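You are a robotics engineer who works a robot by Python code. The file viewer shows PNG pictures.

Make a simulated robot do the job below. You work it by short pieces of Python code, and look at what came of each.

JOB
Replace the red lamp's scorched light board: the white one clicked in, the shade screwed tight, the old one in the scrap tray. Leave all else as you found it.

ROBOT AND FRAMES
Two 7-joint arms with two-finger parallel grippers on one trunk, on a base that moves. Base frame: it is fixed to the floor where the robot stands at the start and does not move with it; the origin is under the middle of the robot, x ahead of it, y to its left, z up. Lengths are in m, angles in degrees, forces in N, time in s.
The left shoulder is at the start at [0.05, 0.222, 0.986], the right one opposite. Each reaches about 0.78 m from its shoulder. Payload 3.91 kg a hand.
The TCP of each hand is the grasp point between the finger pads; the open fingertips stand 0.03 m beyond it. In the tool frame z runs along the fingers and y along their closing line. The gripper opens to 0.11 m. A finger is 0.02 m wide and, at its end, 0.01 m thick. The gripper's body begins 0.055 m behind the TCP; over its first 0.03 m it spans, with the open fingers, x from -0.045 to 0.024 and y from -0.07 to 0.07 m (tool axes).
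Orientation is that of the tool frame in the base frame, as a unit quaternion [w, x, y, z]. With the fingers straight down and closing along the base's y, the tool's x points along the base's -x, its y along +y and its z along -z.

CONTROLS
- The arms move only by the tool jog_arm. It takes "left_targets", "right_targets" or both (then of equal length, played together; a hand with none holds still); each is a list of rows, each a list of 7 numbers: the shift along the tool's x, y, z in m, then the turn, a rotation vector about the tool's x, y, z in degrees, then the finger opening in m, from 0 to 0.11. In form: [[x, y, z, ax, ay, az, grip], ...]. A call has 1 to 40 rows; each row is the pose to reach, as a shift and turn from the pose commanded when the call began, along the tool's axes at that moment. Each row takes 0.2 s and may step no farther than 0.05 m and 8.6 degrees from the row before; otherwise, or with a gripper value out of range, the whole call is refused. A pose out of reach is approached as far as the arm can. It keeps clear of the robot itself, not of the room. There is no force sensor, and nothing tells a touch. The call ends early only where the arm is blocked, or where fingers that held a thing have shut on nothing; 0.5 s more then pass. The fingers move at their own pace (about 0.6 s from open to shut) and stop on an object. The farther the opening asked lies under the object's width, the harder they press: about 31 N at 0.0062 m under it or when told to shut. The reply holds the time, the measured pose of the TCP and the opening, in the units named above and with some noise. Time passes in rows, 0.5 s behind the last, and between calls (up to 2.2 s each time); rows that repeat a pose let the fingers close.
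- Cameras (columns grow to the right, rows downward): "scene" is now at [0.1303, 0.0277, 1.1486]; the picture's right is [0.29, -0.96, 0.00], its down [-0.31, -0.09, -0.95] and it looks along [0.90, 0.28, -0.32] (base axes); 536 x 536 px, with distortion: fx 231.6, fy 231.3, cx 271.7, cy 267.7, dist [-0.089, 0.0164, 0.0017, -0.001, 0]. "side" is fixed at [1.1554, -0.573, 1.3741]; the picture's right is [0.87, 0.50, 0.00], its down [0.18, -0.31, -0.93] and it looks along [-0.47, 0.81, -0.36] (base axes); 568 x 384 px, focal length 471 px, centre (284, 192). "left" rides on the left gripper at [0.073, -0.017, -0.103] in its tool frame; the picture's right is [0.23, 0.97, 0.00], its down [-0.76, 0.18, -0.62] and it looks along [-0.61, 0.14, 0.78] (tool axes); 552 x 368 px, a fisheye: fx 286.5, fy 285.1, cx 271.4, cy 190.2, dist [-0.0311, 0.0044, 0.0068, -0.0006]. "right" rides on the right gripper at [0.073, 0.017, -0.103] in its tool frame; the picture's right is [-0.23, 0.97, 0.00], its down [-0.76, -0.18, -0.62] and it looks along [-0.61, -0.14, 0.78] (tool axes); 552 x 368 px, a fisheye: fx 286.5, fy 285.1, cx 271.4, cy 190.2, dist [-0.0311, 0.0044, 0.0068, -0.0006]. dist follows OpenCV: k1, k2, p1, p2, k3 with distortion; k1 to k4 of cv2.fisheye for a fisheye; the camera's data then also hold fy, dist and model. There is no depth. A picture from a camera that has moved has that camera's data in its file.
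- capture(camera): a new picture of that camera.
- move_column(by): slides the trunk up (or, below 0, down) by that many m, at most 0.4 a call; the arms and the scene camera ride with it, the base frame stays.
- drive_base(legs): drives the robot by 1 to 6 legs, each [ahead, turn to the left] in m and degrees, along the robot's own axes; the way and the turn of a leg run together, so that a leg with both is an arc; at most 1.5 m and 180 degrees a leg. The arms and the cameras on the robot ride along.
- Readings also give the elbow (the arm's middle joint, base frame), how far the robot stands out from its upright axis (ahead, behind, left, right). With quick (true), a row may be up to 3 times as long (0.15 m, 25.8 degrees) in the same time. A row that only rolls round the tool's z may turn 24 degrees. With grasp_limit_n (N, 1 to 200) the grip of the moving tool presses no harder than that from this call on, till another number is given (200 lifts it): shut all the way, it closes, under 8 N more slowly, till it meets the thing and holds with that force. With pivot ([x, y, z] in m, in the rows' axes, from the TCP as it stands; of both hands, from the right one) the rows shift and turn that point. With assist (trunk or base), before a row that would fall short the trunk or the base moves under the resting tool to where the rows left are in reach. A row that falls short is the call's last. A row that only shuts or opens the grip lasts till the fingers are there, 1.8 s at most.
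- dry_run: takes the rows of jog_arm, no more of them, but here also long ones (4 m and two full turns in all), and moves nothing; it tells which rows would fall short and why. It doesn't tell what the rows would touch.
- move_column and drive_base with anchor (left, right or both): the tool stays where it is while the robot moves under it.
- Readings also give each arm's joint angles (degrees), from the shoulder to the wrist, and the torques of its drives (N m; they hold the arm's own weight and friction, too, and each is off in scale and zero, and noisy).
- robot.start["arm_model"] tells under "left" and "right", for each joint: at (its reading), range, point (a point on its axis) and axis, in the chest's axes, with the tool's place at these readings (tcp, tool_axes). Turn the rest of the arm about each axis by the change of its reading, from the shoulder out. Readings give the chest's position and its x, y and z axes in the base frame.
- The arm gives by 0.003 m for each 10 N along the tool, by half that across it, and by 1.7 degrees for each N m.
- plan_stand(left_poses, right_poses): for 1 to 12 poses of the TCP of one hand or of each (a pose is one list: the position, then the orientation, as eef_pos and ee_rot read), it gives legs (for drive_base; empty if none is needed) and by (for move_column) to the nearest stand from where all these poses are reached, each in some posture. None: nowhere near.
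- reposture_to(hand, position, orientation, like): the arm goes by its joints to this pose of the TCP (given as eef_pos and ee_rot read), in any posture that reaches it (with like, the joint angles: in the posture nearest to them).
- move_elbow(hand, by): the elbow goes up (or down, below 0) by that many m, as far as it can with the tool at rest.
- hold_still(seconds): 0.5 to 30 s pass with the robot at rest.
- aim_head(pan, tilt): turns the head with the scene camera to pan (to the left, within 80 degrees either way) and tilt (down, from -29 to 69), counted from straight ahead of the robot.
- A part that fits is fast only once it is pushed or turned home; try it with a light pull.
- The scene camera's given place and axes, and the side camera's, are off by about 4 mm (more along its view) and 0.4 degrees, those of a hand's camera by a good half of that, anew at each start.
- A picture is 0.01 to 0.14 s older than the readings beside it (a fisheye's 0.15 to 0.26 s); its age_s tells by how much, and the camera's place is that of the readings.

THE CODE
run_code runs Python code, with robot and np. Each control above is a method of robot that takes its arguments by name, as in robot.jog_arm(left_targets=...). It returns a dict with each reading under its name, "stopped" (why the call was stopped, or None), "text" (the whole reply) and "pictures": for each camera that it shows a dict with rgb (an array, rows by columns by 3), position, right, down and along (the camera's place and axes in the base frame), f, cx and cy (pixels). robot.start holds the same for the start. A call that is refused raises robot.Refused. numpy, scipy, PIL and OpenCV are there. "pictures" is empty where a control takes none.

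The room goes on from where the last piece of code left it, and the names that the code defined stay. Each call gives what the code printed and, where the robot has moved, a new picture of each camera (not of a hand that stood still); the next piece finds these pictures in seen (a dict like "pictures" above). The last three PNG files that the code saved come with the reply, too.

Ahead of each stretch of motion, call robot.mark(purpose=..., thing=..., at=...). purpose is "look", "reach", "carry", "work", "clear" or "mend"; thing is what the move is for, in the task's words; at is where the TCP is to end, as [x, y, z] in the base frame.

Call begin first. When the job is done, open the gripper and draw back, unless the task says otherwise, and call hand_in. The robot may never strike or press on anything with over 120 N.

Request:
begin()

```text
The code runs in /workdir/runs/start0.
t: 0.0
left_eef_pos: [0.3321, 0.2298, 1.1831]
left_ee_rot: [0.002, 0.001, 1.0, -0.001]
left_gripper_width: 0.11
left_joint angles: [-13.4, 146.7, 52.0, 79.0, 145.5, -115.2, 36.8]
left_joint torques: [6.94, 3.26, 2.55, -5.05, 0.08, -0.1, -0.02]
left_elbow: [0.1197, 0.3728, 1.2349]
right_eef_pos: [0.398, -0.0687, 1.1299]
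right_ee_rot: [0.0, -0.001, 1.0, -0.001]
right_gripper_width: 0.1101
right_joint angles: [133.6, 16.0, -89.5, 68.5, 127.0, -115.2, 61.3]
right_joint torques: [10.4, 0.65, 4.05, -2.02, -0.12, 0.03, 0.08]
right_elbow: [0.2585, -0.2834, 1.1864]
trunk travel left (down, up): [-0.228, 0.254]
robot x, y, heading: [0.0029, 0.0002, -0.3]
stands out: [0.444, 0.293, 0.447, 0.347]
chest position: [0.0003, -0.0006, 0.9861]
chest axes: [[1.0, 0.0, 0.0], [0.0, 1.0, 0.0], [0.0, 0.0, 1.0]]
head pan, tilt: [17.0, 18.9]
at 0 s; pictures: scene, right, left, side
```

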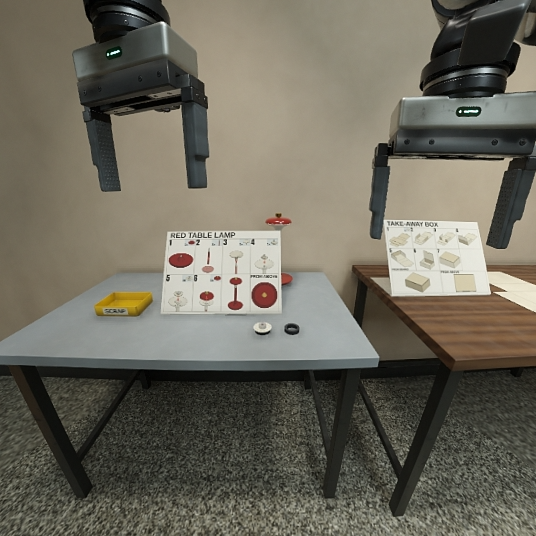

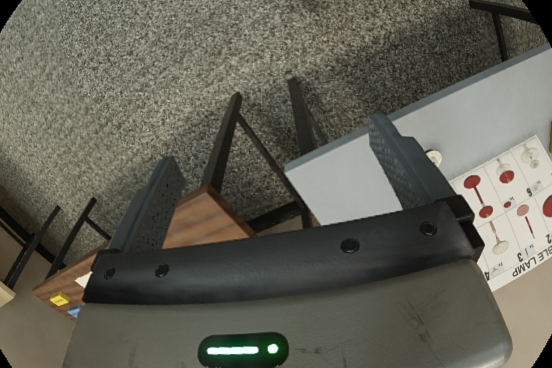

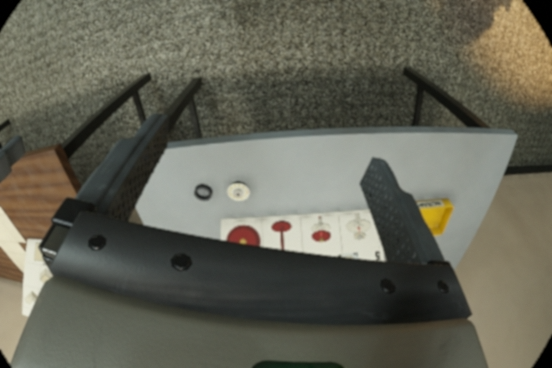

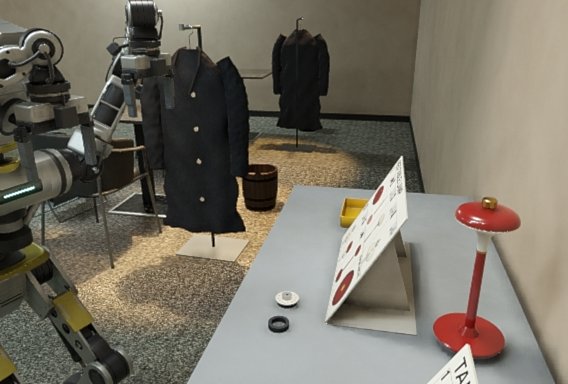

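```python
from PIL import Image
import cv2
print(robot.start.keys())
print(robot.start['arm_model'])
def up(img,box,s,name):
    x0,y0,x1,y1=box
    im=Image.fromarray(img[y0:y1,x0:x1]).resize(((x1-x0)*s,(y1-y0)*s),Image.LANCZOS); im.save(name)
P=robot.start['pictures']
for k in P: print(k,{a:b for a,b in P[k].items() if a!='rgb'})
up(P['scene']['rgb'],(150,200,320,345),7,'a.png')
up(P['side']['rgb'],(250,140,540,384),4,'b.png')
up(P['right']['rgb'],(420,110,552,300),6,'c.png')
```

```text
dict_keys(['stopped', 'text', 't', 'left_eef_pos', 'left_ee_rot', 'left_gripper_width', 'left_joint angles', 'left_joint torques', 'left_elbow', 'right_eef_pos', 'right_ee_rot', 'right_gripper_width', 'right_joint angles', 'right_joint torques', 'right_elbow', 'trunk travel left (down, up)', 'robot x, y, heading', 'stands out', 'chest position', 'chest axes', 'head pan, tilt', 'pictures', 'arm_model'])
{'left': {'at': [-13.37, 146.67, 51.96, 78.96, 145.51, -115.17, 36.8], 'range': [[-66.0, 170.0], [-23.0, 147.0], [-147.0, 147.0], [2.0, 144.0], [-164.0, 164.0], [-115.0, 115.0], [-172.0, 172.0]], 'point': [[0.05, 0.1578, 0.0], [0.05, 0.2222, 0.0], [0.0673, 0.2713, 0.0726], [0.1215, 0.3726, 0.2475], [0.1893, 0.3361, 0.3019], [0.331, 0.2302, 0.3859], [0.3312, 0.23, 0.3309]], 'axis': [[0.0, -1.0, 0.0], [0.9729, 0.0, -0.2313], [-0.1932, -0.5494, -0.8129], [0.688, 0.5148, -0.5115], [-0.7236, 0.5407, -0.4291], [-0.5986, -0.801, 0.0001], [-0.0033, 0.0026, 1.0]], 'slides': [False, False, False, False, False, False, False], 'tcp': [0.3316, 0.2297, 0.1959], 'tool_axes': [[-1.0, -0.0006, -0.0033], [-0.0005, 1.0, -0.0026], [0.0033, -0.0026, -1.0]]}, 'right': {'at': [133.59, 15.96, -89.47, 68.53, 127.03, -115.16, 61.34], 'range': [[-66.0, 170.0], [-23.0, 147.0], [-147.0, 147.0], [2.0, 144.0], [-164.0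, 164.0], [-115.0, 115.0], [-172.0, 172.0]], 'point': [[0.05, -0.1578, 0.0], [0.05, -0.2222, 0.0], [0.1122, -0.2468, 0.0592], [0.2611, -0.2848, 0.2012], [0.3127, -0.2238, 0.2513], [0.3977, -0.0683, 0.3346], [0.3977, -0.0683, 0.2796]], 'axis': [[0.0, -1.0, 0.0], [0.6895, 0.0, -0.7243], [0.6964, -0.275, 0.6629], [-0.6913, -0.0089, 0.7225], [0.4342, 0.7941, 0.4253], [0.8774, -0.4798, 0.0], [0.0001, 0.0001, -1.0]], 'slides': [False, False, False, False, False, False, False], 'tcp': [0.3977, -0.0683, 0.1446], 'tool_axes': [[-1.0, 0.0001, -0.0001], [0.0001, 1.0, 0.0001], [0.0001, 0.0001, -1.0]]}}
scene {'position': array([0.1303, 0.0277, 1.1486]), 'right': array([ 0.2924, -0.9563,  0.    ]), 'down': array([-0.3098, -0.0947, -0.9461]), 'along': array([ 0.9047,  0.2766, -0.324 ]), 'f': 231.6, 'cx': 271.7, 'cy': 267.7, 'fy': 231.3, 'dist': array([-0.089 ,  0.0164,  0.0017, -0.001 ,  0.    ]), 'model': 'radial', 'age_s': 0.032}
right {'position': array([ 0.324 , -0.0511,  1.2339]), 'right': array([ 0.2285,  0.9735, -0.    ]), 'down': array([ 0.7607, -0.1785,  0.624 ]), 'along': array([ 0.6075, -0.1426, -0.7814]), 'f': 286.5, 'cx': 271.4, 'cy': 190.2, 'fy': 285.1, 'dist': array([-0.0311,  0.0044,  0.0068, -0.0006]), 'model': 'fisheye', 'age_s': 0.186}
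left {'position': array([0.2597, 0.2121, 1.2854]), 'right': array([-0.2267,  0.9739, -0.0035]), 'down': array([0.7593, 0.1789, 0.6256]), 'along': array([ 0.6099,  0.1392, -0.7801]), 'f': 286.5, 'cx': 271.4, 'cy': 190.2, 'fy': 285.1, 'dist': array([-0.0311,  0.0044,  0.0068, -0.0006]), 'model': 'fisheye', 'age_s': 0.244}
side {'position': array([ 1.1554, -0.573 ,  1.3741]), 'right': array([0.8661, 0.4999, 0.    ]), 'down': array([ 0.1781, -0.3085, -0.9344]), 'along': array([-0.4671,  0.8093, -0.3563]), 'f': 471.3, 'cx': 284.0, 'cy': 192.0, 'age_s': 0.018}
at 0 s; pictures: a.png, b.png, c.png
```

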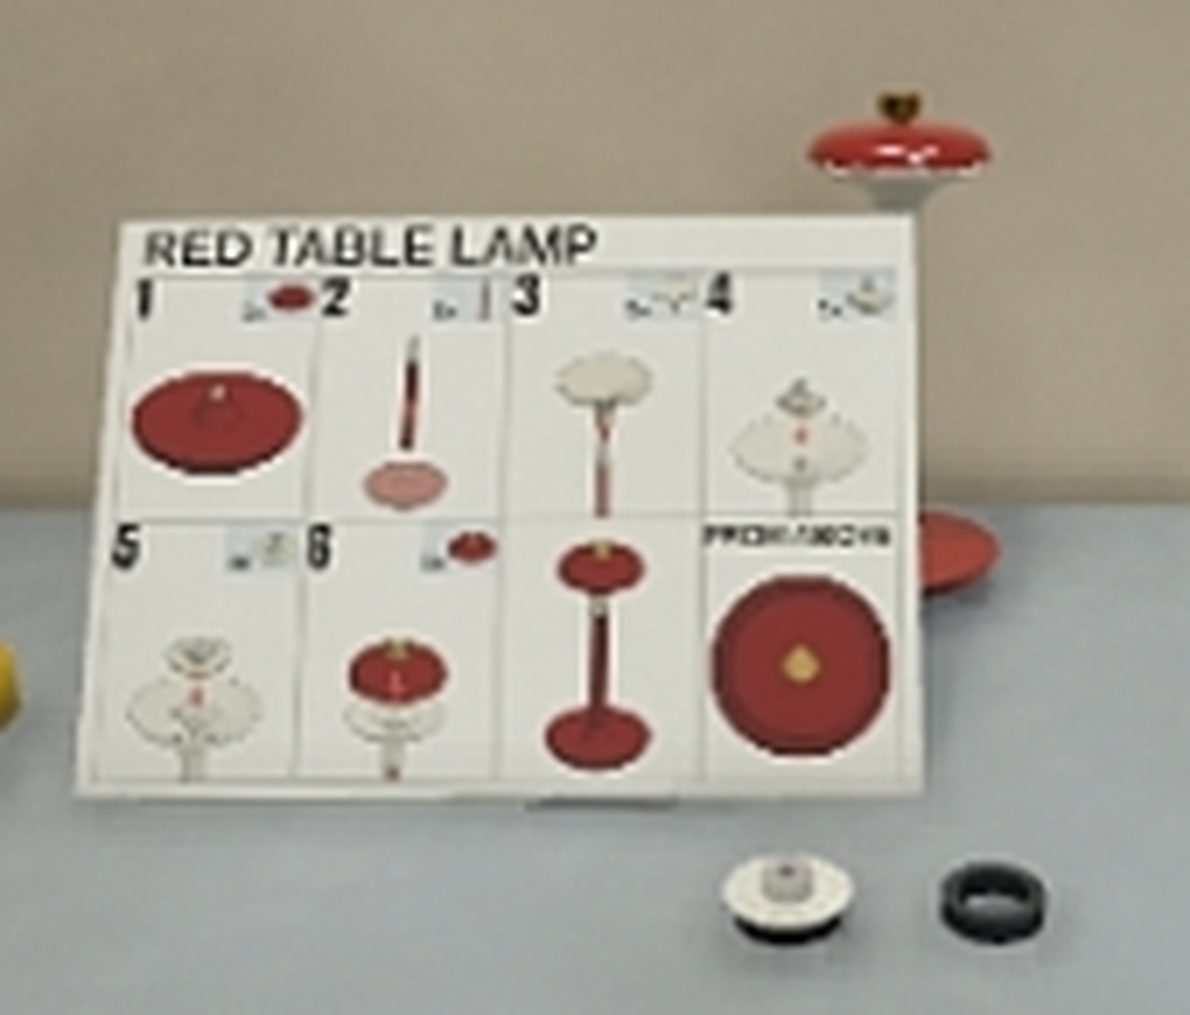

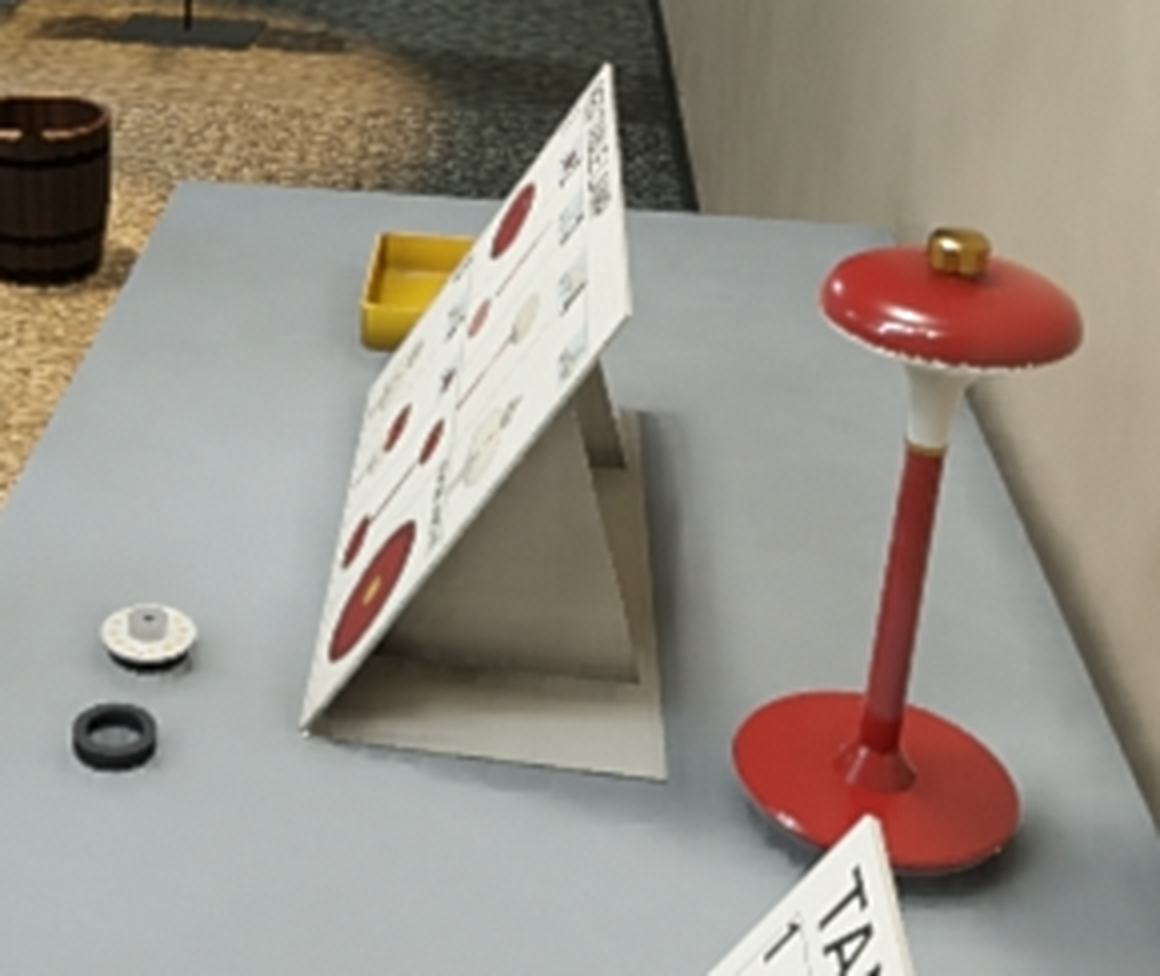

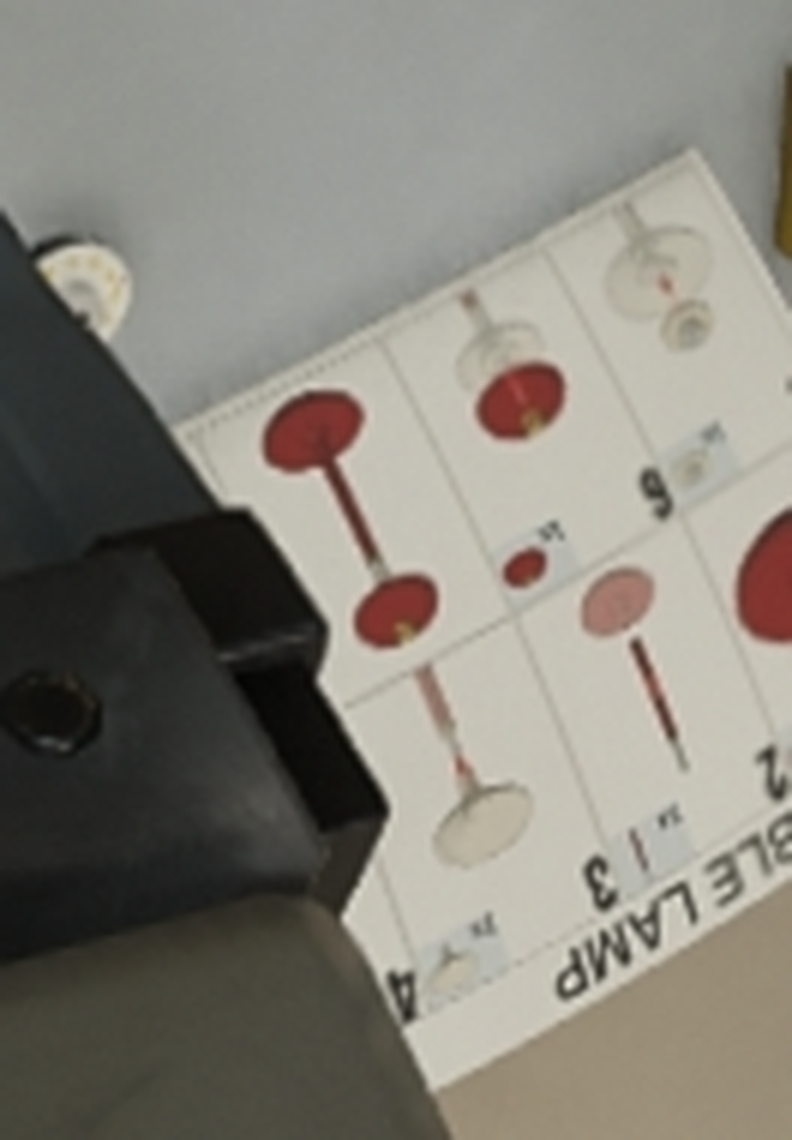

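```python
from scipy.spatial.transform import Rotation as Rot, Slerp
from scipy.optimize import least_squares
def Kof(c): return np.array([[c['f'],0,c['cx']],[0,c.get('fy',c['f']),c['cy']],[0,0,1.]])
def Rof(c): return np.array([c['right'],c['down'],c['along']]).T
def ray(c,u,v):
    p=np.array([[[u,v]]],float); m=c.get('model')
    if m=='fisheye': x=cv2.fisheye.undistortPoints(p,Kof(c),np.array(c['dist']))[0,0]
    elif m=='radial': x=cv2.undistortPointsIter(p,Kof(c),np.array(c['dist']),None,None,(3,50,1e-9))[0,0]
    else: x=[(u-c['cx'])/c['f'],(v-c['cy'])/c['f']]
    d=Rof(c)@np.array([x[0],x[1],1]); return np.array(c['position']),d/np.linalg.norm(d)
def proj(c,X):
    X=np.atleast_2d(np.array(X,float)); Y=(X-np.array(c['position']))@Rof(c); m=c.get('model')
    if m=='fisheye':
        r=np.hypot(Y[:,0],Y[:,1]); th=np.arctan2(r,Y[:,2]); k=c['dist']
        td=th*(1+k[0]*th**2+k[1]*th**4+k[2]*th**6+k[3]*th**8)
        return np.c_[c['f']*td*Y[:,0]/np.maximum(r,1e-9)+c['cx'],c['fy']*td*Y[:,1]/np.maximum(r,1e-9)+c['cy']]
    d=np.array(c['dist']) if m=='radial' else np.zeros(5)
    return cv2.projectPoints(Y.reshape(-1,1,3),np.zeros(3),np.zeros(3),Kof(c),d)[0].reshape(-1,2)
def onz(c,u,v,z):
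    o,d=ray(c,u,v); return o+d*(z-o[2])/d[2]
def tri(*obs):
    A=np.zeros((3,3));b=np.zeros(3);rs=[]
    for c,u,v in obs:
        o,d=ray(c,u,v);M=np.eye(3)-np.outer(d,d);A+=M;b+=M@o;rs.append((o,M))
    X=np.linalg.solve(A,b); return X,[round(float(np.linalg.norm(M@(X-o))),4) for o,M in rs]
def cap(cam,n=6):
    ims=[]
    for i in range(n):
        r=robot.capture(camera=cam); c=r['pictures'][cam]; ims.append(c['rgb'].astype(float))
    c=dict(c); c['rgb']=np.clip(np.mean(ims,0),0,255).astype(np.uint8); return c
from PIL import ImageDraw
def zoom(c,box,s,name,pts=None,grid=10,lines=None,gamma=1):
    img=c['rgb'] if isinstance(c,dict) else c
    if gamma!=1: img=(255*(img/255.)**gamma).astype(np.uint8)
    x0,y0,x1,y1=[int(b) for b in box]
    im=Image.fromarray(img).crop((x0,y0,x1,y1)).resize(((x1-x0)*s,(y1-y0)*s),Image.BICUBIC)
    d=ImageDraw.Draw(im)
    f=lambda u,v:((u-x0+.5)*s,(v-y0+.5)*s)
    if grid:
        for u in range(-(-x0//grid)*grid,x1,grid):
            x,_=f(u,0); d.line([x,0,x,8],fill=(0,255,255)); d.text((x+2,8),str(u),fill=(0,0,255))
        for v in range(-(-y0//grid)*grid,y1,grid):
            _,y=f(0,v); d.line([0,y,8,y],fill=(0,255,255)); d.text((10,y-4),str(v),fill=(0,0,255))
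    if pts is not None:
        for u,v in pts:
            x,y=f(u,v); d.ellipse([x-1.5,y-1.5,x+1.5,y+1.5],fill=(0,255,0))
    if lines is not None:
        for L in lines: d.line([f(u,v) for u,v in L],fill=(0,255,0))
    im.save(name)
np.set_printoptions(precision=4,suppress=True)
S0=cap('scene',8); D0=cap('side',8); R0=cap('right',6); L0=cap('left',6)
zoom(S0,(240,200,310,345),8,'a.png')
zoom(D0,(425,185,535,365),6,'b.png')
zoom(D0,(255,280,315,340),16,'c.png')
```

```text
at 0 s; pictures: a.png, b.png, c.png
```

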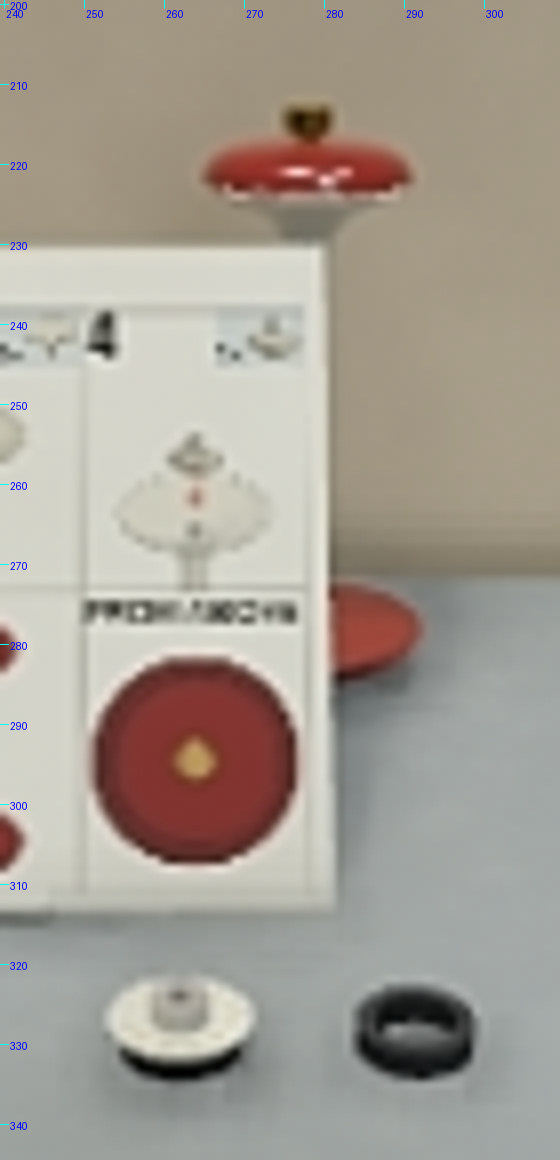

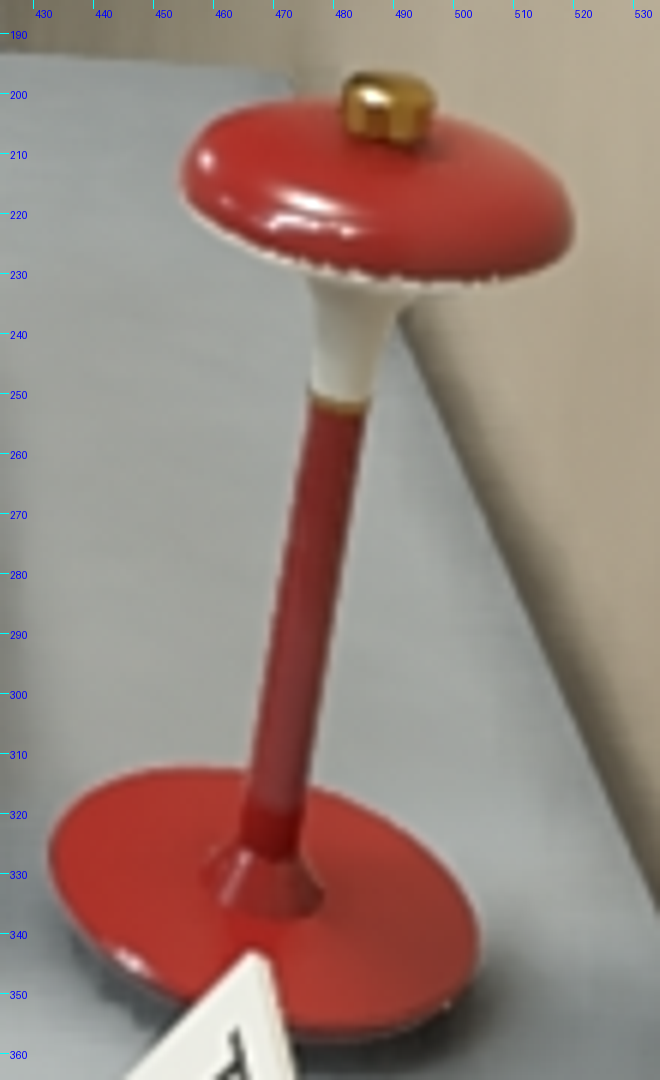

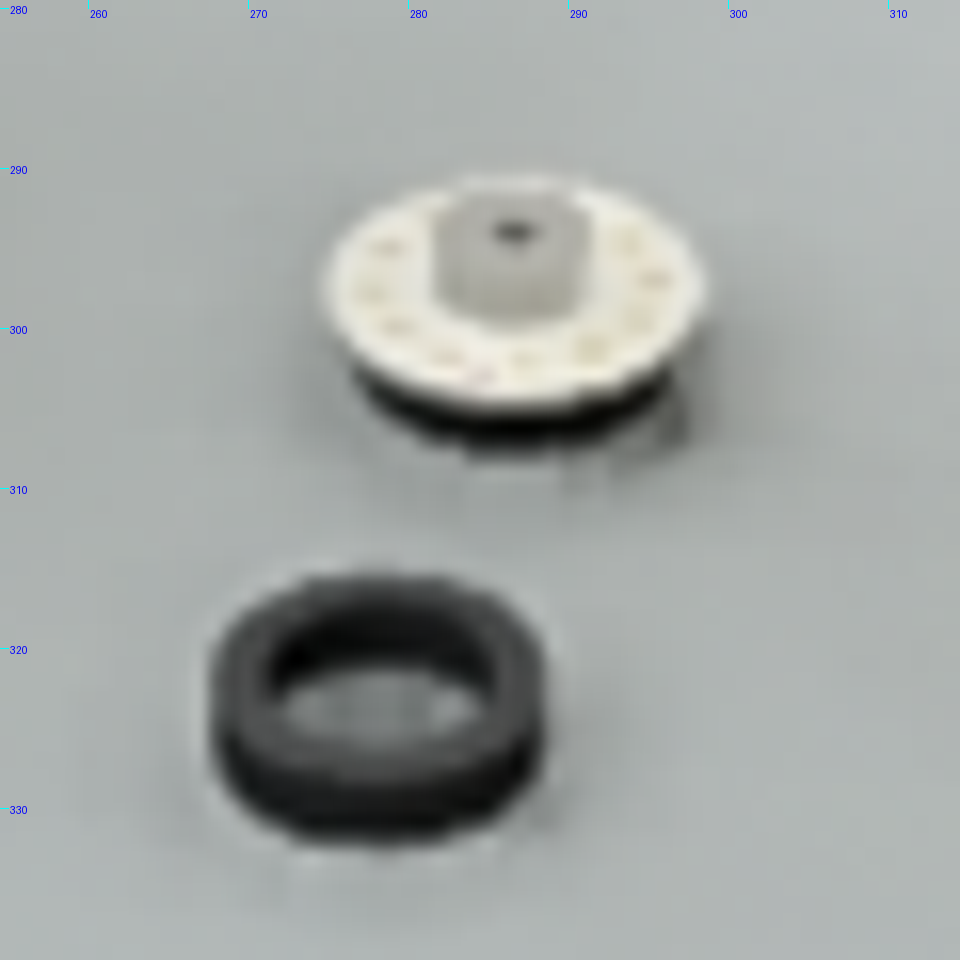

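```python
print('board top',tri((S0,262,323.8),(D0,286.6,294)))
print('ring top',tri((S0,291.3,326.3),(D0,278.2,321.8)))
print('knob top',tri((S0,278,212.8),(D0,489.6,199.5)))
print('card top right',tri((S0,280,230),(D0,407,219)))
print('card top left',tri((S0,167,231.5),(D0,402,155.5)))
print('card bot right',tri((S0,281.3,313),(D0,325,322)))
zoom(S0,(0,250,400,400),3,'a.png',grid=20)
zoom(L0,(180,170,280,230),8,'b.png')
zoom(S0,(155,225,290,320),9,'c.png')
```

```text
board top (array([0.6957, 0.2325, 0.7672]), [0.0027, 0.0027])
ring top (array([0.7238, 0.1481, 0.7559]), [0.0017, 0.0017])
knob top (array([1.0822, 0.2921, 1.0569]), [0.003, 0.003])
card top right (array([0.9497, 0.2472, 1.0071]), [0.0023, 0.0023])
card top left (array([0.8195, 0.6454, 1.0081]), [0.0048, 0.0048])
card bot right (array([0.8071, 0.2026, 0.7489]), [0.0039, 0.0039])
at 0 s; pictures: a.png, b.png, c.png
```

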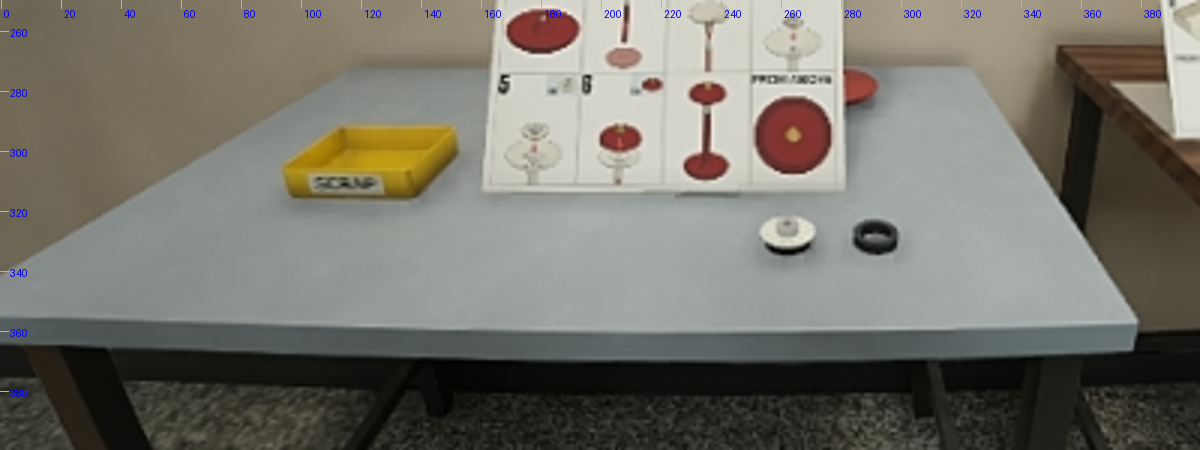

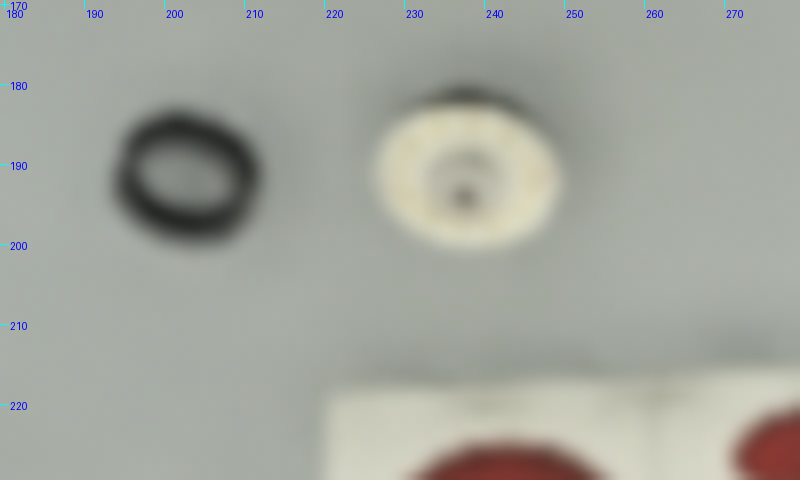

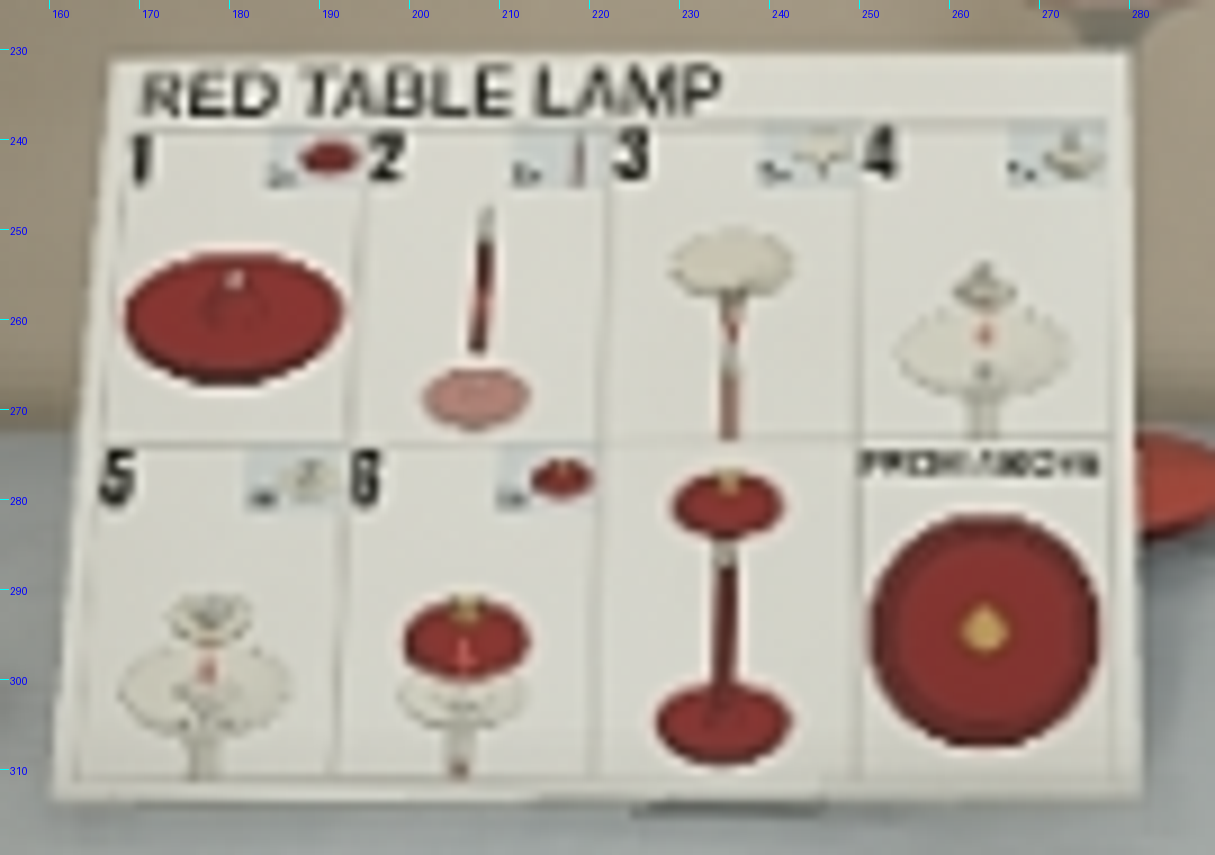

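```python
print('far-left corner front',tri((L0,516,132),(D0,294,185)))
for z in (0.735,0.745):
  print(z)
  for n,u,v in [('front right',378.5,356),('back right',323,271.5),('back left',117,272.5),('front edge',100,358),('brown back left',352,265),('brown front left',455,359),('brown edge',535,358),('tray fl',96,315),('tray fr',137,315),('tray br',152,300),('card bl',160,313),('ring front bottom',291.5,334)]:
    print(n,onz(S0,u,v,z))
  print('L front-left',onz(L0,516,132,z),'R front right',onz(R0,285,166,z), 'R brown',onz(R0,208,186,z))
  for n,u,v in [('lamp base',468.5,335),('card foot br',416,334),('card foot bl',410,243),('card fr',326,324),('far corner',294,185)]:
    print(n,onz(D0,u,v,z))
for n,u,v in [('leg',329,497),('leg',82,497),('brown leg',397,515),('leg back',309,387),('leg back',146,387),('wall',230,378)]: print(n,onz(S0,u,v,0))
zoom(S0,(340,200,536,400),5,'a.png',grid=20)
```

```text
far-left corner front (array([0.3271, 0.9327, 0.7432]), [0.0058, 0.0058])
0.735
front right [ 0.6781 -0.1008  0.735 ]
back right [1.3054 0.1034 0.735 ]
back left [0.9675 1.1567 0.735 ]
front edge [0.4472 0.6001 0.735 ]
brown back left [ 1.4679 -0.0488  0.735 ]
brown front left [ 0.7154 -0.3016  0.735 ]
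brown edge [ 0.7737 -0.5272  0.735 ]
tray fl [0.6053 0.8287 0.735 ]
tray fr [0.6554 0.6844 0.735 ]
tray br [0.7666 0.7209 0.735 ]
card bl [0.6935 0.6155 0.735 ]
ring front bottom [0.7126 0.1433 0.735 ]
L front-left [0.3252 0.9348 0.735 ] R front right [ 0.6549 -0.0995  0.735 ] R brown [ 0.6676 -0.2778  0.735 ]
lamp base [1.0815 0.3374 0.735 ]
card foot br [0.9842 0.2851 0.735 ]
card foot bl [0.8532 0.6978 0.735 ]
card fr [0.8038 0.2206 0.735 ]
far corner [0.313  0.9658 0.735 ]
0.745
front right [ 0.6649 -0.0976  0.745 ]
back right [1.277  0.1016 0.745 ]
back left [0.9472 1.1294 0.745 ]
front edge [0.4395 0.5862 0.745 ]
brown back left [ 1.4355 -0.0469  0.745 ]
brown front left [ 0.7013 -0.2937  0.745 ]
brown edge [ 0.7582 -0.5138  0.745 ]
tray fl [0.5938 0.8093 0.745 ]
tray fr [0.6427 0.6685 0.745 ]
tray br [0.7512 0.7042 0.745 ]
card bl [0.6799 0.6013 0.745 ]
ring front bottom [0.6985 0.1405 0.745 ]
L front-left [0.324  0.9217 0.745 ] R front right [ 0.6483 -0.0986  0.745 ] R brown [ 0.6607 -0.2732  0.745 ]
lamp base [1.0826 0.3231 0.745 ]
card foot br [0.9869 0.2716 0.745 ]
card foot bl [0.8579 0.678  0.745 ]
card fr [0.8093 0.2082 0.745 ]
far corner [0.3261 0.9418 0.745 ]
leg [ 0.6862 -0.0444  0.    ]
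leg [0.3761 0.9049 0.    ]
brown leg [ 0.6956 -0.3013  0.    ]
leg back [1.2313 0.1232 0.    ]
leg back [0.9173 1.0861 0.    ]
wall [1.1558 0.6224 0.    ]
at 0 s; pictures: a.png
```

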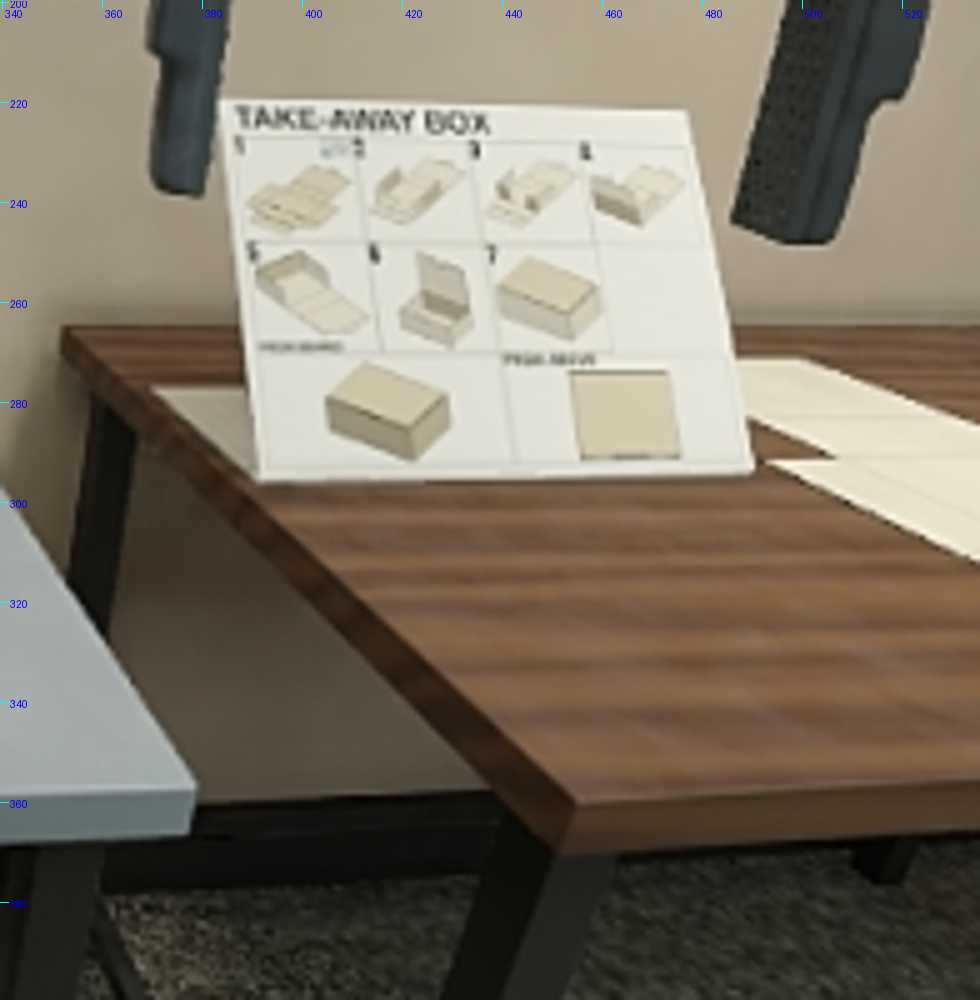

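```python
def ony(c,u,v,y):
    o,d=ray(c,u,v); return o+d*(y-o[1])/d[1]
for n,u,v in [('knee front',132,366),('knee c',112,366),('hip',30,262),('hip front',50,255),('chest front',72,175)]:
    print(n,ony(D0,u,v,0.06),ony(D0,u,v,-0.06))
zoom(D0,(0,0,200,384),3,'a.png',grid=20)
TH=np.radians(18); U=np.array([np.cos(TH),np.sin(TH),0]); V=np.array([-np.sin(TH),np.cos(TH),0]); Z=np.array([0,0,1.])
def T(u,v,z): return u*U+v*V+z*Z
def toT(p): return np.array([p@U,p@V,p[2]])
def quat(R): 
    q=Rot.from_matrix(R).as_quat(); return [float(q[3]),float(q[0]),float(q[1]),float(q[2])]
def Rq(q): return Rot.from_quat([q[1],q[2],q[3],q[0]]).as_matrix()
def Rz(a): return Rot.from_euler('z',a,degrees=True).as_matrix()
def Ry(a): return Rot.from_euler('y',a,degrees=True).as_matrix()
DOWN=np.diag([-1.,1,-1])
def ori(yaw,tilt=0,roll=0): return Rz(yaw)@Ry(-tilt)@DOWN@Rz(roll)   # tilt 90: fingers horizontal along yaw
print(ori(0,90))
r=robot.plan_stand(left_poses=[[1.082,0.292,1.07]+quat(ori(18))]); print(r['text'] if r else r)
r=robot.plan_stand(right_poses=[[1.082,0.292,0.90]+quat(ori(30,90))]); print(r['text'] if r else r)
r=robot.plan_stand(left_poses=[[1.082,0.292,1.07]+quat(ori(18))],right_poses=[[1.082,0.292,0.90]+quat(ori(50,90))]); print(r['text'] if r else r)
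```

```text
knee front [0.3488 0.06   0.5431] [ 0.5017 -0.06    0.7006]
knee c [0.2701 0.06   0.5087] [ 0.4379 -0.06    0.6728]
hip [-0.0072  0.06    0.7398] [ 0.2132 -0.06    0.86  ]
hip front [0.092  0.06   0.7882] [ 0.2936 -0.06    0.8992]
chest front [0.238  0.06   1.0312] [ 0.4119 -0.06    1.0962]
[[-0.  0.  1.]
 [ 0.  1.  0.]
 [-1.  0. -0.]]
legs: [[0.0, 21.8], [0.4039, 0.0], [0.0, -81.8]]
by: 0.1
legs: [[0.0, 38.7], [0.4802, 0.0], [0.0, -23.7]]
by: 0.0
legs: None
by: None
at 0 s; pictures: scene, side, a.png
```

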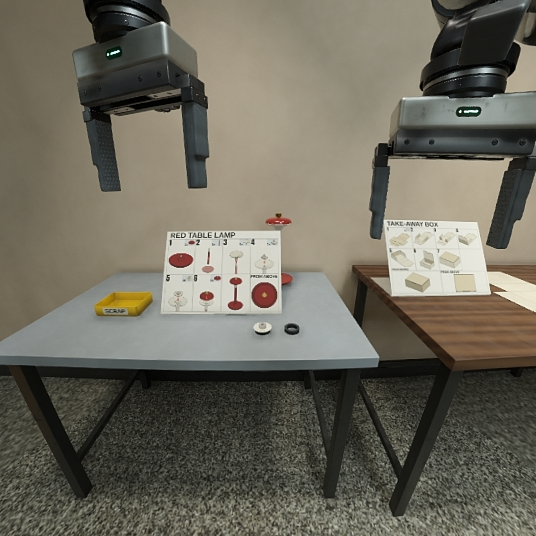

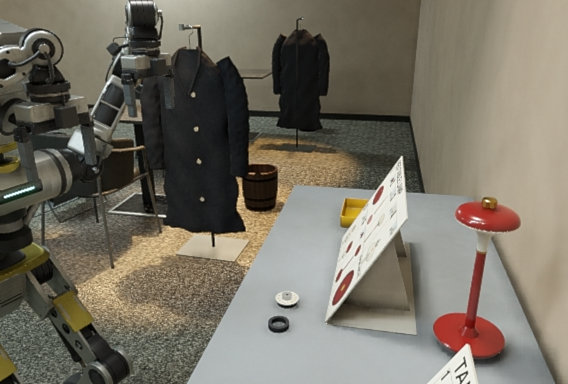

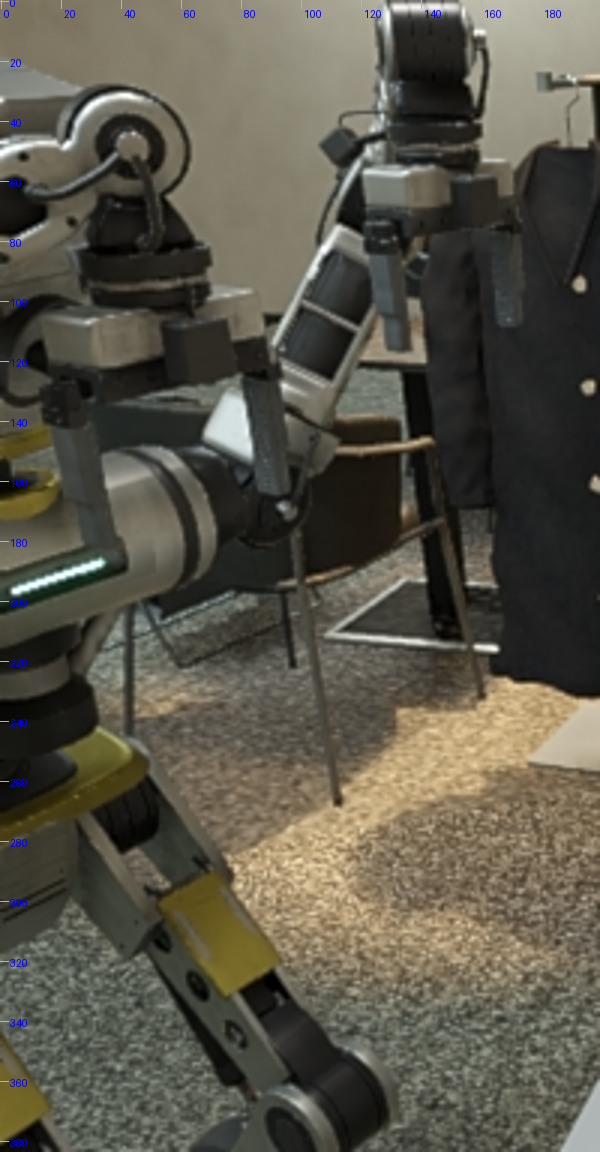

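```python
AM=robot.start['arm_model']
def fk(h,q,full=False):
    m=AM[h]; R=np.eye(3); t=np.zeros(3); pts=[]
    for i in range(7):
        a=np.array(m['axis'][i]); a=a/np.linalg.norm(a); p=np.array(m['point'][i])
        pts.append(R@p+t)
        Ri=Rot.from_rotvec(a*np.radians(q[i]-m['at'][i])).as_matrix()
        t=R@(p-Ri@p)+t; R=R@Ri
    P=R@np.array(m['tcp'])+t; Rt=R@np.array(m['tool_axes']).T
    return (P,Rt,pts) if full else (P,Rt)
LO=np.array(AM['left']['range'])[:,0]; HI=np.array(AM['left']['range'])[:,1]
def ik(h,P,R,stand,q0,w=0.0003):
    x,y,hd,zc=stand; Rb=Rz(hd); Pc=Rb.T@(np.array(P)-[x,y,zc]); Rc=Rb.T@R
    q0=np.clip(np.array(q0,float),LO+1.1,HI-1.1)
    def res(q):
        p,r=fk(h,q); return np.r_[(p-Pc)*10,Rot.from_matrix(Rc.T@r).as_rotvec()*2,w*(q-q0)]
    s=least_squares(res,q0,bounds=(LO+1,HI-1),x_scale=50); p,r,pts=fk(h,s.x,True)
    return s.x,np.linalg.norm(p-Pc),np.degrees(np.linalg.norm(Rot.from_matrix(Rc.T@r).as_rotvec())),Rb@pts[3]+[x,y,zc]
for h in ('left','right'):
    print(h,fk(h,[0,0,0,0,0,0,0],True))
    print(h,fk(h,[0,0,0,90,0,0,0],True))
for c,n in((L0,'L'),(R0,'R')):
    print(n,[onz(c,u,2,0)[:2] for u in (100,200,300,400)])
for y in (0.15,0.2): print(ony(D0,132,366,y),ony(D0,50,255,y))
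```

```text
left (array([ 0.0499,  0.2222, -0.7756]), array([[-1.    , -0.0002, -0.0002],
       [-0.0003,  1.    ,  0.    ],
       [ 0.0002,  0.    , -1.    ]]), [array([0.05  , 0.1578, 0.    ]), array([0.05  , 0.2222, 0.    ]), array([ 0.05  ,  0.2222, -0.0893]), array([ 0.07  ,  0.2222, -0.2976]), array([ 0.05  ,  0.2222, -0.3898]), array([ 0.0499,  0.2222, -0.5856]), array([ 0.0499,  0.2221, -0.6406])])
left (array([ 0.5479,  0.2222, -0.3177]), array([[-0.0002, -0.0001,  1.    ],
       [-0.0002,  1.    ,  0.0001],
       [-1.    , -0.0001, -0.0002]]), [array([0.05  , 0.1578, 0.    ]), array([0.05  , 0.2222, 0.    ]), array([ 0.05  ,  0.2222, -0.0893]), array([ 0.07  ,  0.2222, -0.2976]), array([ 0.1621,  0.2222, -0.3176]), array([ 0.3579,  0.2222, -0.3177]), array([ 0.4129,  0.2222, -0.3177])])
right (array([ 0.05  , -0.2223, -0.7756]), array([[-1.    , -0.0001,  0.    ],
       [-0.0001,  1.    , -0.0002],
       [-0.    , -0.0002, -1.    ]]), [array([ 0.05  , -0.1578,  0.    ]), array([ 0.05  , -0.2222,  0.    ]), array([ 0.05  , -0.2222, -0.0893]), array([ 0.07  , -0.2223, -0.2976]), array([ 0.05  , -0.2222, -0.3897]), array([ 0.05  , -0.2222, -0.5856]), array([ 0.05  , -0.2222, -0.6406])])
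right (array([ 0.548 , -0.2223, -0.3176]), array([[ 0.    ,  0.0001,  1.    ],
       [-0.0001,  1.    , -0.0001],
       [-1.    , -0.0001,  0.    ]]), [array([ 0.05  , -0.1578,  0.    ]), array([ 0.05  , -0.2222,  0.    ]), array([ 0.05  , -0.2222, -0.0893]), array([ 0.07  , -0.2223, -0.2976]), array([ 0.1622, -0.2222, -0.3176]), array([ 0.358 , -0.2222, -0.3176]), array([ 0.413 , -0.2222, -0.3176])])
L [array([ 0.3383, -0.6025]), array([ 0.3216, -0.0926]), array([0.2399, 0.327 ]), array([0.0791, 0.7549])]
R [array([ 0.0442, -0.7794]), array([ 0.2462, -0.3348]), array([0.3544, 0.0609]), array([0.3982, 0.4983])]
[0.2341 0.15   0.4249] [-0.0592  0.15    0.7049]
[0.1704 0.2    0.3593] [-0.1432  0.2     0.6586]
at 0 s; pictures: none, as the robot has not moved
```

```python
st=T(0.385,-0.08,0); stand=(st[0],st[1],23,1.17); print(stand)
def test(h,name,P,R,seeds):
    for s in seeds:
        q,e,a,el=ik(h,P,R,stand,s); print(h,name,q.round(0),round(e,4),round(a,1),'elbow',toT(el).round(2))
sr=[[60,20,-40,40,60,-30,0],[133.6,16,-89.5,68.5,127,-115,61]]
test('right','home',T(1.119,-0.056,0.93),ori(18+28,75),sr)
test('right','hold',T(0.76,-0.2,0.93),ori(18+60,75),sr)
sl=[[-13.4,146.7,52,79,145.5,-115,36.8],[100,30,-90,70,100,-90,0]]
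test('left','knob',T(0.76,-0.2,1.07),ori(18),sl)
test('left','above',T(0.76,-0.2,1.13),ori(18),sl)
test('left','board',T(0.733,0.006,0.79),ori(18),sl)
test('left','shade',T(0.72,0.16,0.80),ori(18),sl)
test('left','tray',T(0.86,0.5,0.80),ori(18+35,15),sl)
```

```text
(np.float64(0.3908781183236299), np.float64(0.04288702153074246), 23, 1.17)
right home [ 52.   1. -35.  43.  29. -14.  -1.] 0.0 0.0 elbow [ 0.7  -0.27  1.  ]
right home [ 58.   6. -56.  43.  16. -11.  33.] 0.0 0.0 elbow [ 0.71 -0.29  1.02]
right hold [-19.  43.  -4. 128.  89. -36. -52.] 0.0001 0.0 elbow [ 0.42 -0.5   0.96]
right hold [  74.   77. -119.  128.   79.   17.  -20.] 0.0 0.0 elbow [ 0.56 -0.57  1.14]
left knob [-65. 146.  80. 122. 107. -52.  81.] 0.1449 31.4 elbow [0.64 0.32 1.28]
left knob [108. -14. -93.  72. 109. -89.  80.] 0.0 0.0 elbow [0.69 0.08 1.26]
left above [-65. 146.  88. 119. 111. -58.  81.] 0.1395 32.6 elbow [0.64 0.32 1.28]
left above [115. -14. -90.  67. 115. -94.  77.] 0.0 0.0 elbow [0.68 0.08 1.29]
left board [-65. 146.  34. 126.  81. -30.  81.] 0.1144 15.2 elbow [0.64 0.32 1.26]
left board [ 66.  25. -99. 103.  64. -77.  78.] 0.0 0.0 elbow [0.66 0.27 1.05]
left shade [-65. 146.  21. 119.  82. -29.  71.] 0.0315 4.1 elbow [0.64 0.33 1.26]
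left shade [  69.   53. -102.  114.   66.  -70.   61.] 0.0 0.0 elbow [0.58 0.39 1.1 ]
left tray [-65. 136.   0.  75. 140. -17.  22.] 0.0589 5.6 elbow [0.6  0.37 1.24]
left tray [ 71.  55. -99.  48.  92. -51.  25.] 0.0 0.0 elbow [0.57 0.39 1.11]
at 0 s; pictures: none, as the robot has not moved
```

```python
robot.mark(purpose='reach',thing='red lamp',at=[1.082,0.292,0.93])
r=robot.move_column(by=0.18)
r=robot.aim_head(pan=-4,tilt=50); print(r['text'])
```

```text
t: 4.1
left_eef_pos: [0.3315, 0.2291, 1.3613]
left_ee_rot: [0.002, 0.001, 1.0, -0.001]
left_gripper_width: 0.11
left_joint angles: [-13.3, 146.7, 51.9, 79.0, 145.6, -115.1, 36.8]
left_joint torques: [7.16, 3.18, 2.57, -5.35, 0.09, -0.1, -0.04]
left_elbow: [0.1202, 0.3724, 1.414]
right_eef_pos: [0.3986, -0.0681, 1.311]
right_ee_rot: [0.0, -0.001, 1.0, -0.001]
right_gripper_width: 0.1101
right_joint angles: [133.5, 15.9, -89.3, 68.5, 127.0, -115.2, 61.4]
right_joint torques: [10.28, 0.65, 4.15, -2.05, -0.11, 0.02, 0.1]
right_elbow: [0.26, -0.2824, 1.3652]
trunk travel left (down, up): [-0.408, 0.074]
robot x, y, heading: [0.0029, 0.0002, -0.3]
stands out: [0.444, 0.293, 0.447, 0.347]
chest position: [0.0005, 0.0001, 1.1669]
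chest axes: [[1.0, 0.0, 0.0], [0.0, 1.0, 0.0], [0.0, 0.0, 1.0]]
head pan, tilt: [-3.9, 50.0]
at 4 s; pictures: scene, right, left, side
```

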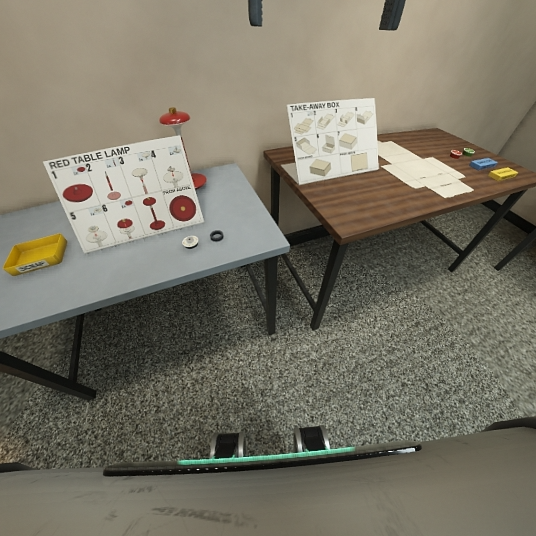

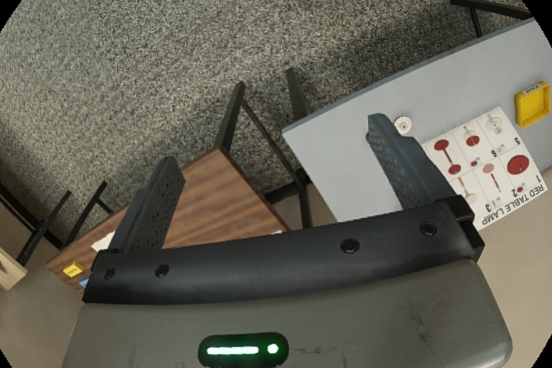

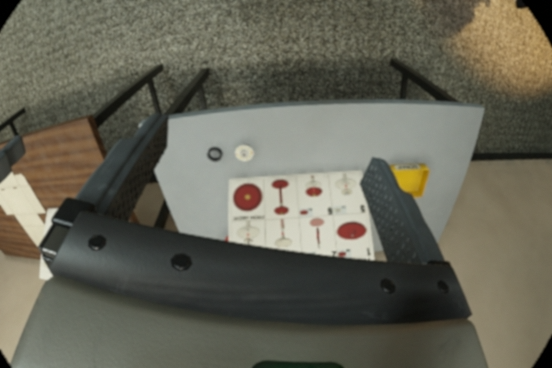

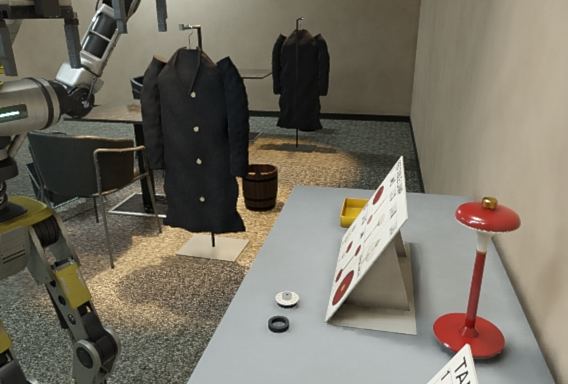

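```python
S1=cap('scene',6); D1=cap('side',3); R1=cap('right',6); L1=cap('left',4)
print(S1['position'],S1['along'])
print('knee',tri((S1,227,432),(D1,118,352)))
print('leg',onz(S1,272,334,0),toT(onz(S1,272,334,0)))
print('corner',toT(onz(S1,290,246,0.745)),toT(onz(S1,0,328,0.745)))
zoom(R1,(380,70,552,240),6,'a.png')
zoom(S1,(140,95,240,260),6,'b.png')
```

```text
[ 0.1176 -0.0053  1.2806] [ 0.641  -0.0442 -0.7663]
knee (array([0.1817, 0.1353, 0.4561]), [0.0121, 0.0121])
leg [ 0.6835 -0.0462  0.    ] [ 0.6358 -0.2552  0.    ]
corner [ 0.5906 -0.2997  0.745 ] [0.6058 0.552  0.745 ]
at 4 s; pictures: a.png, b.png
```

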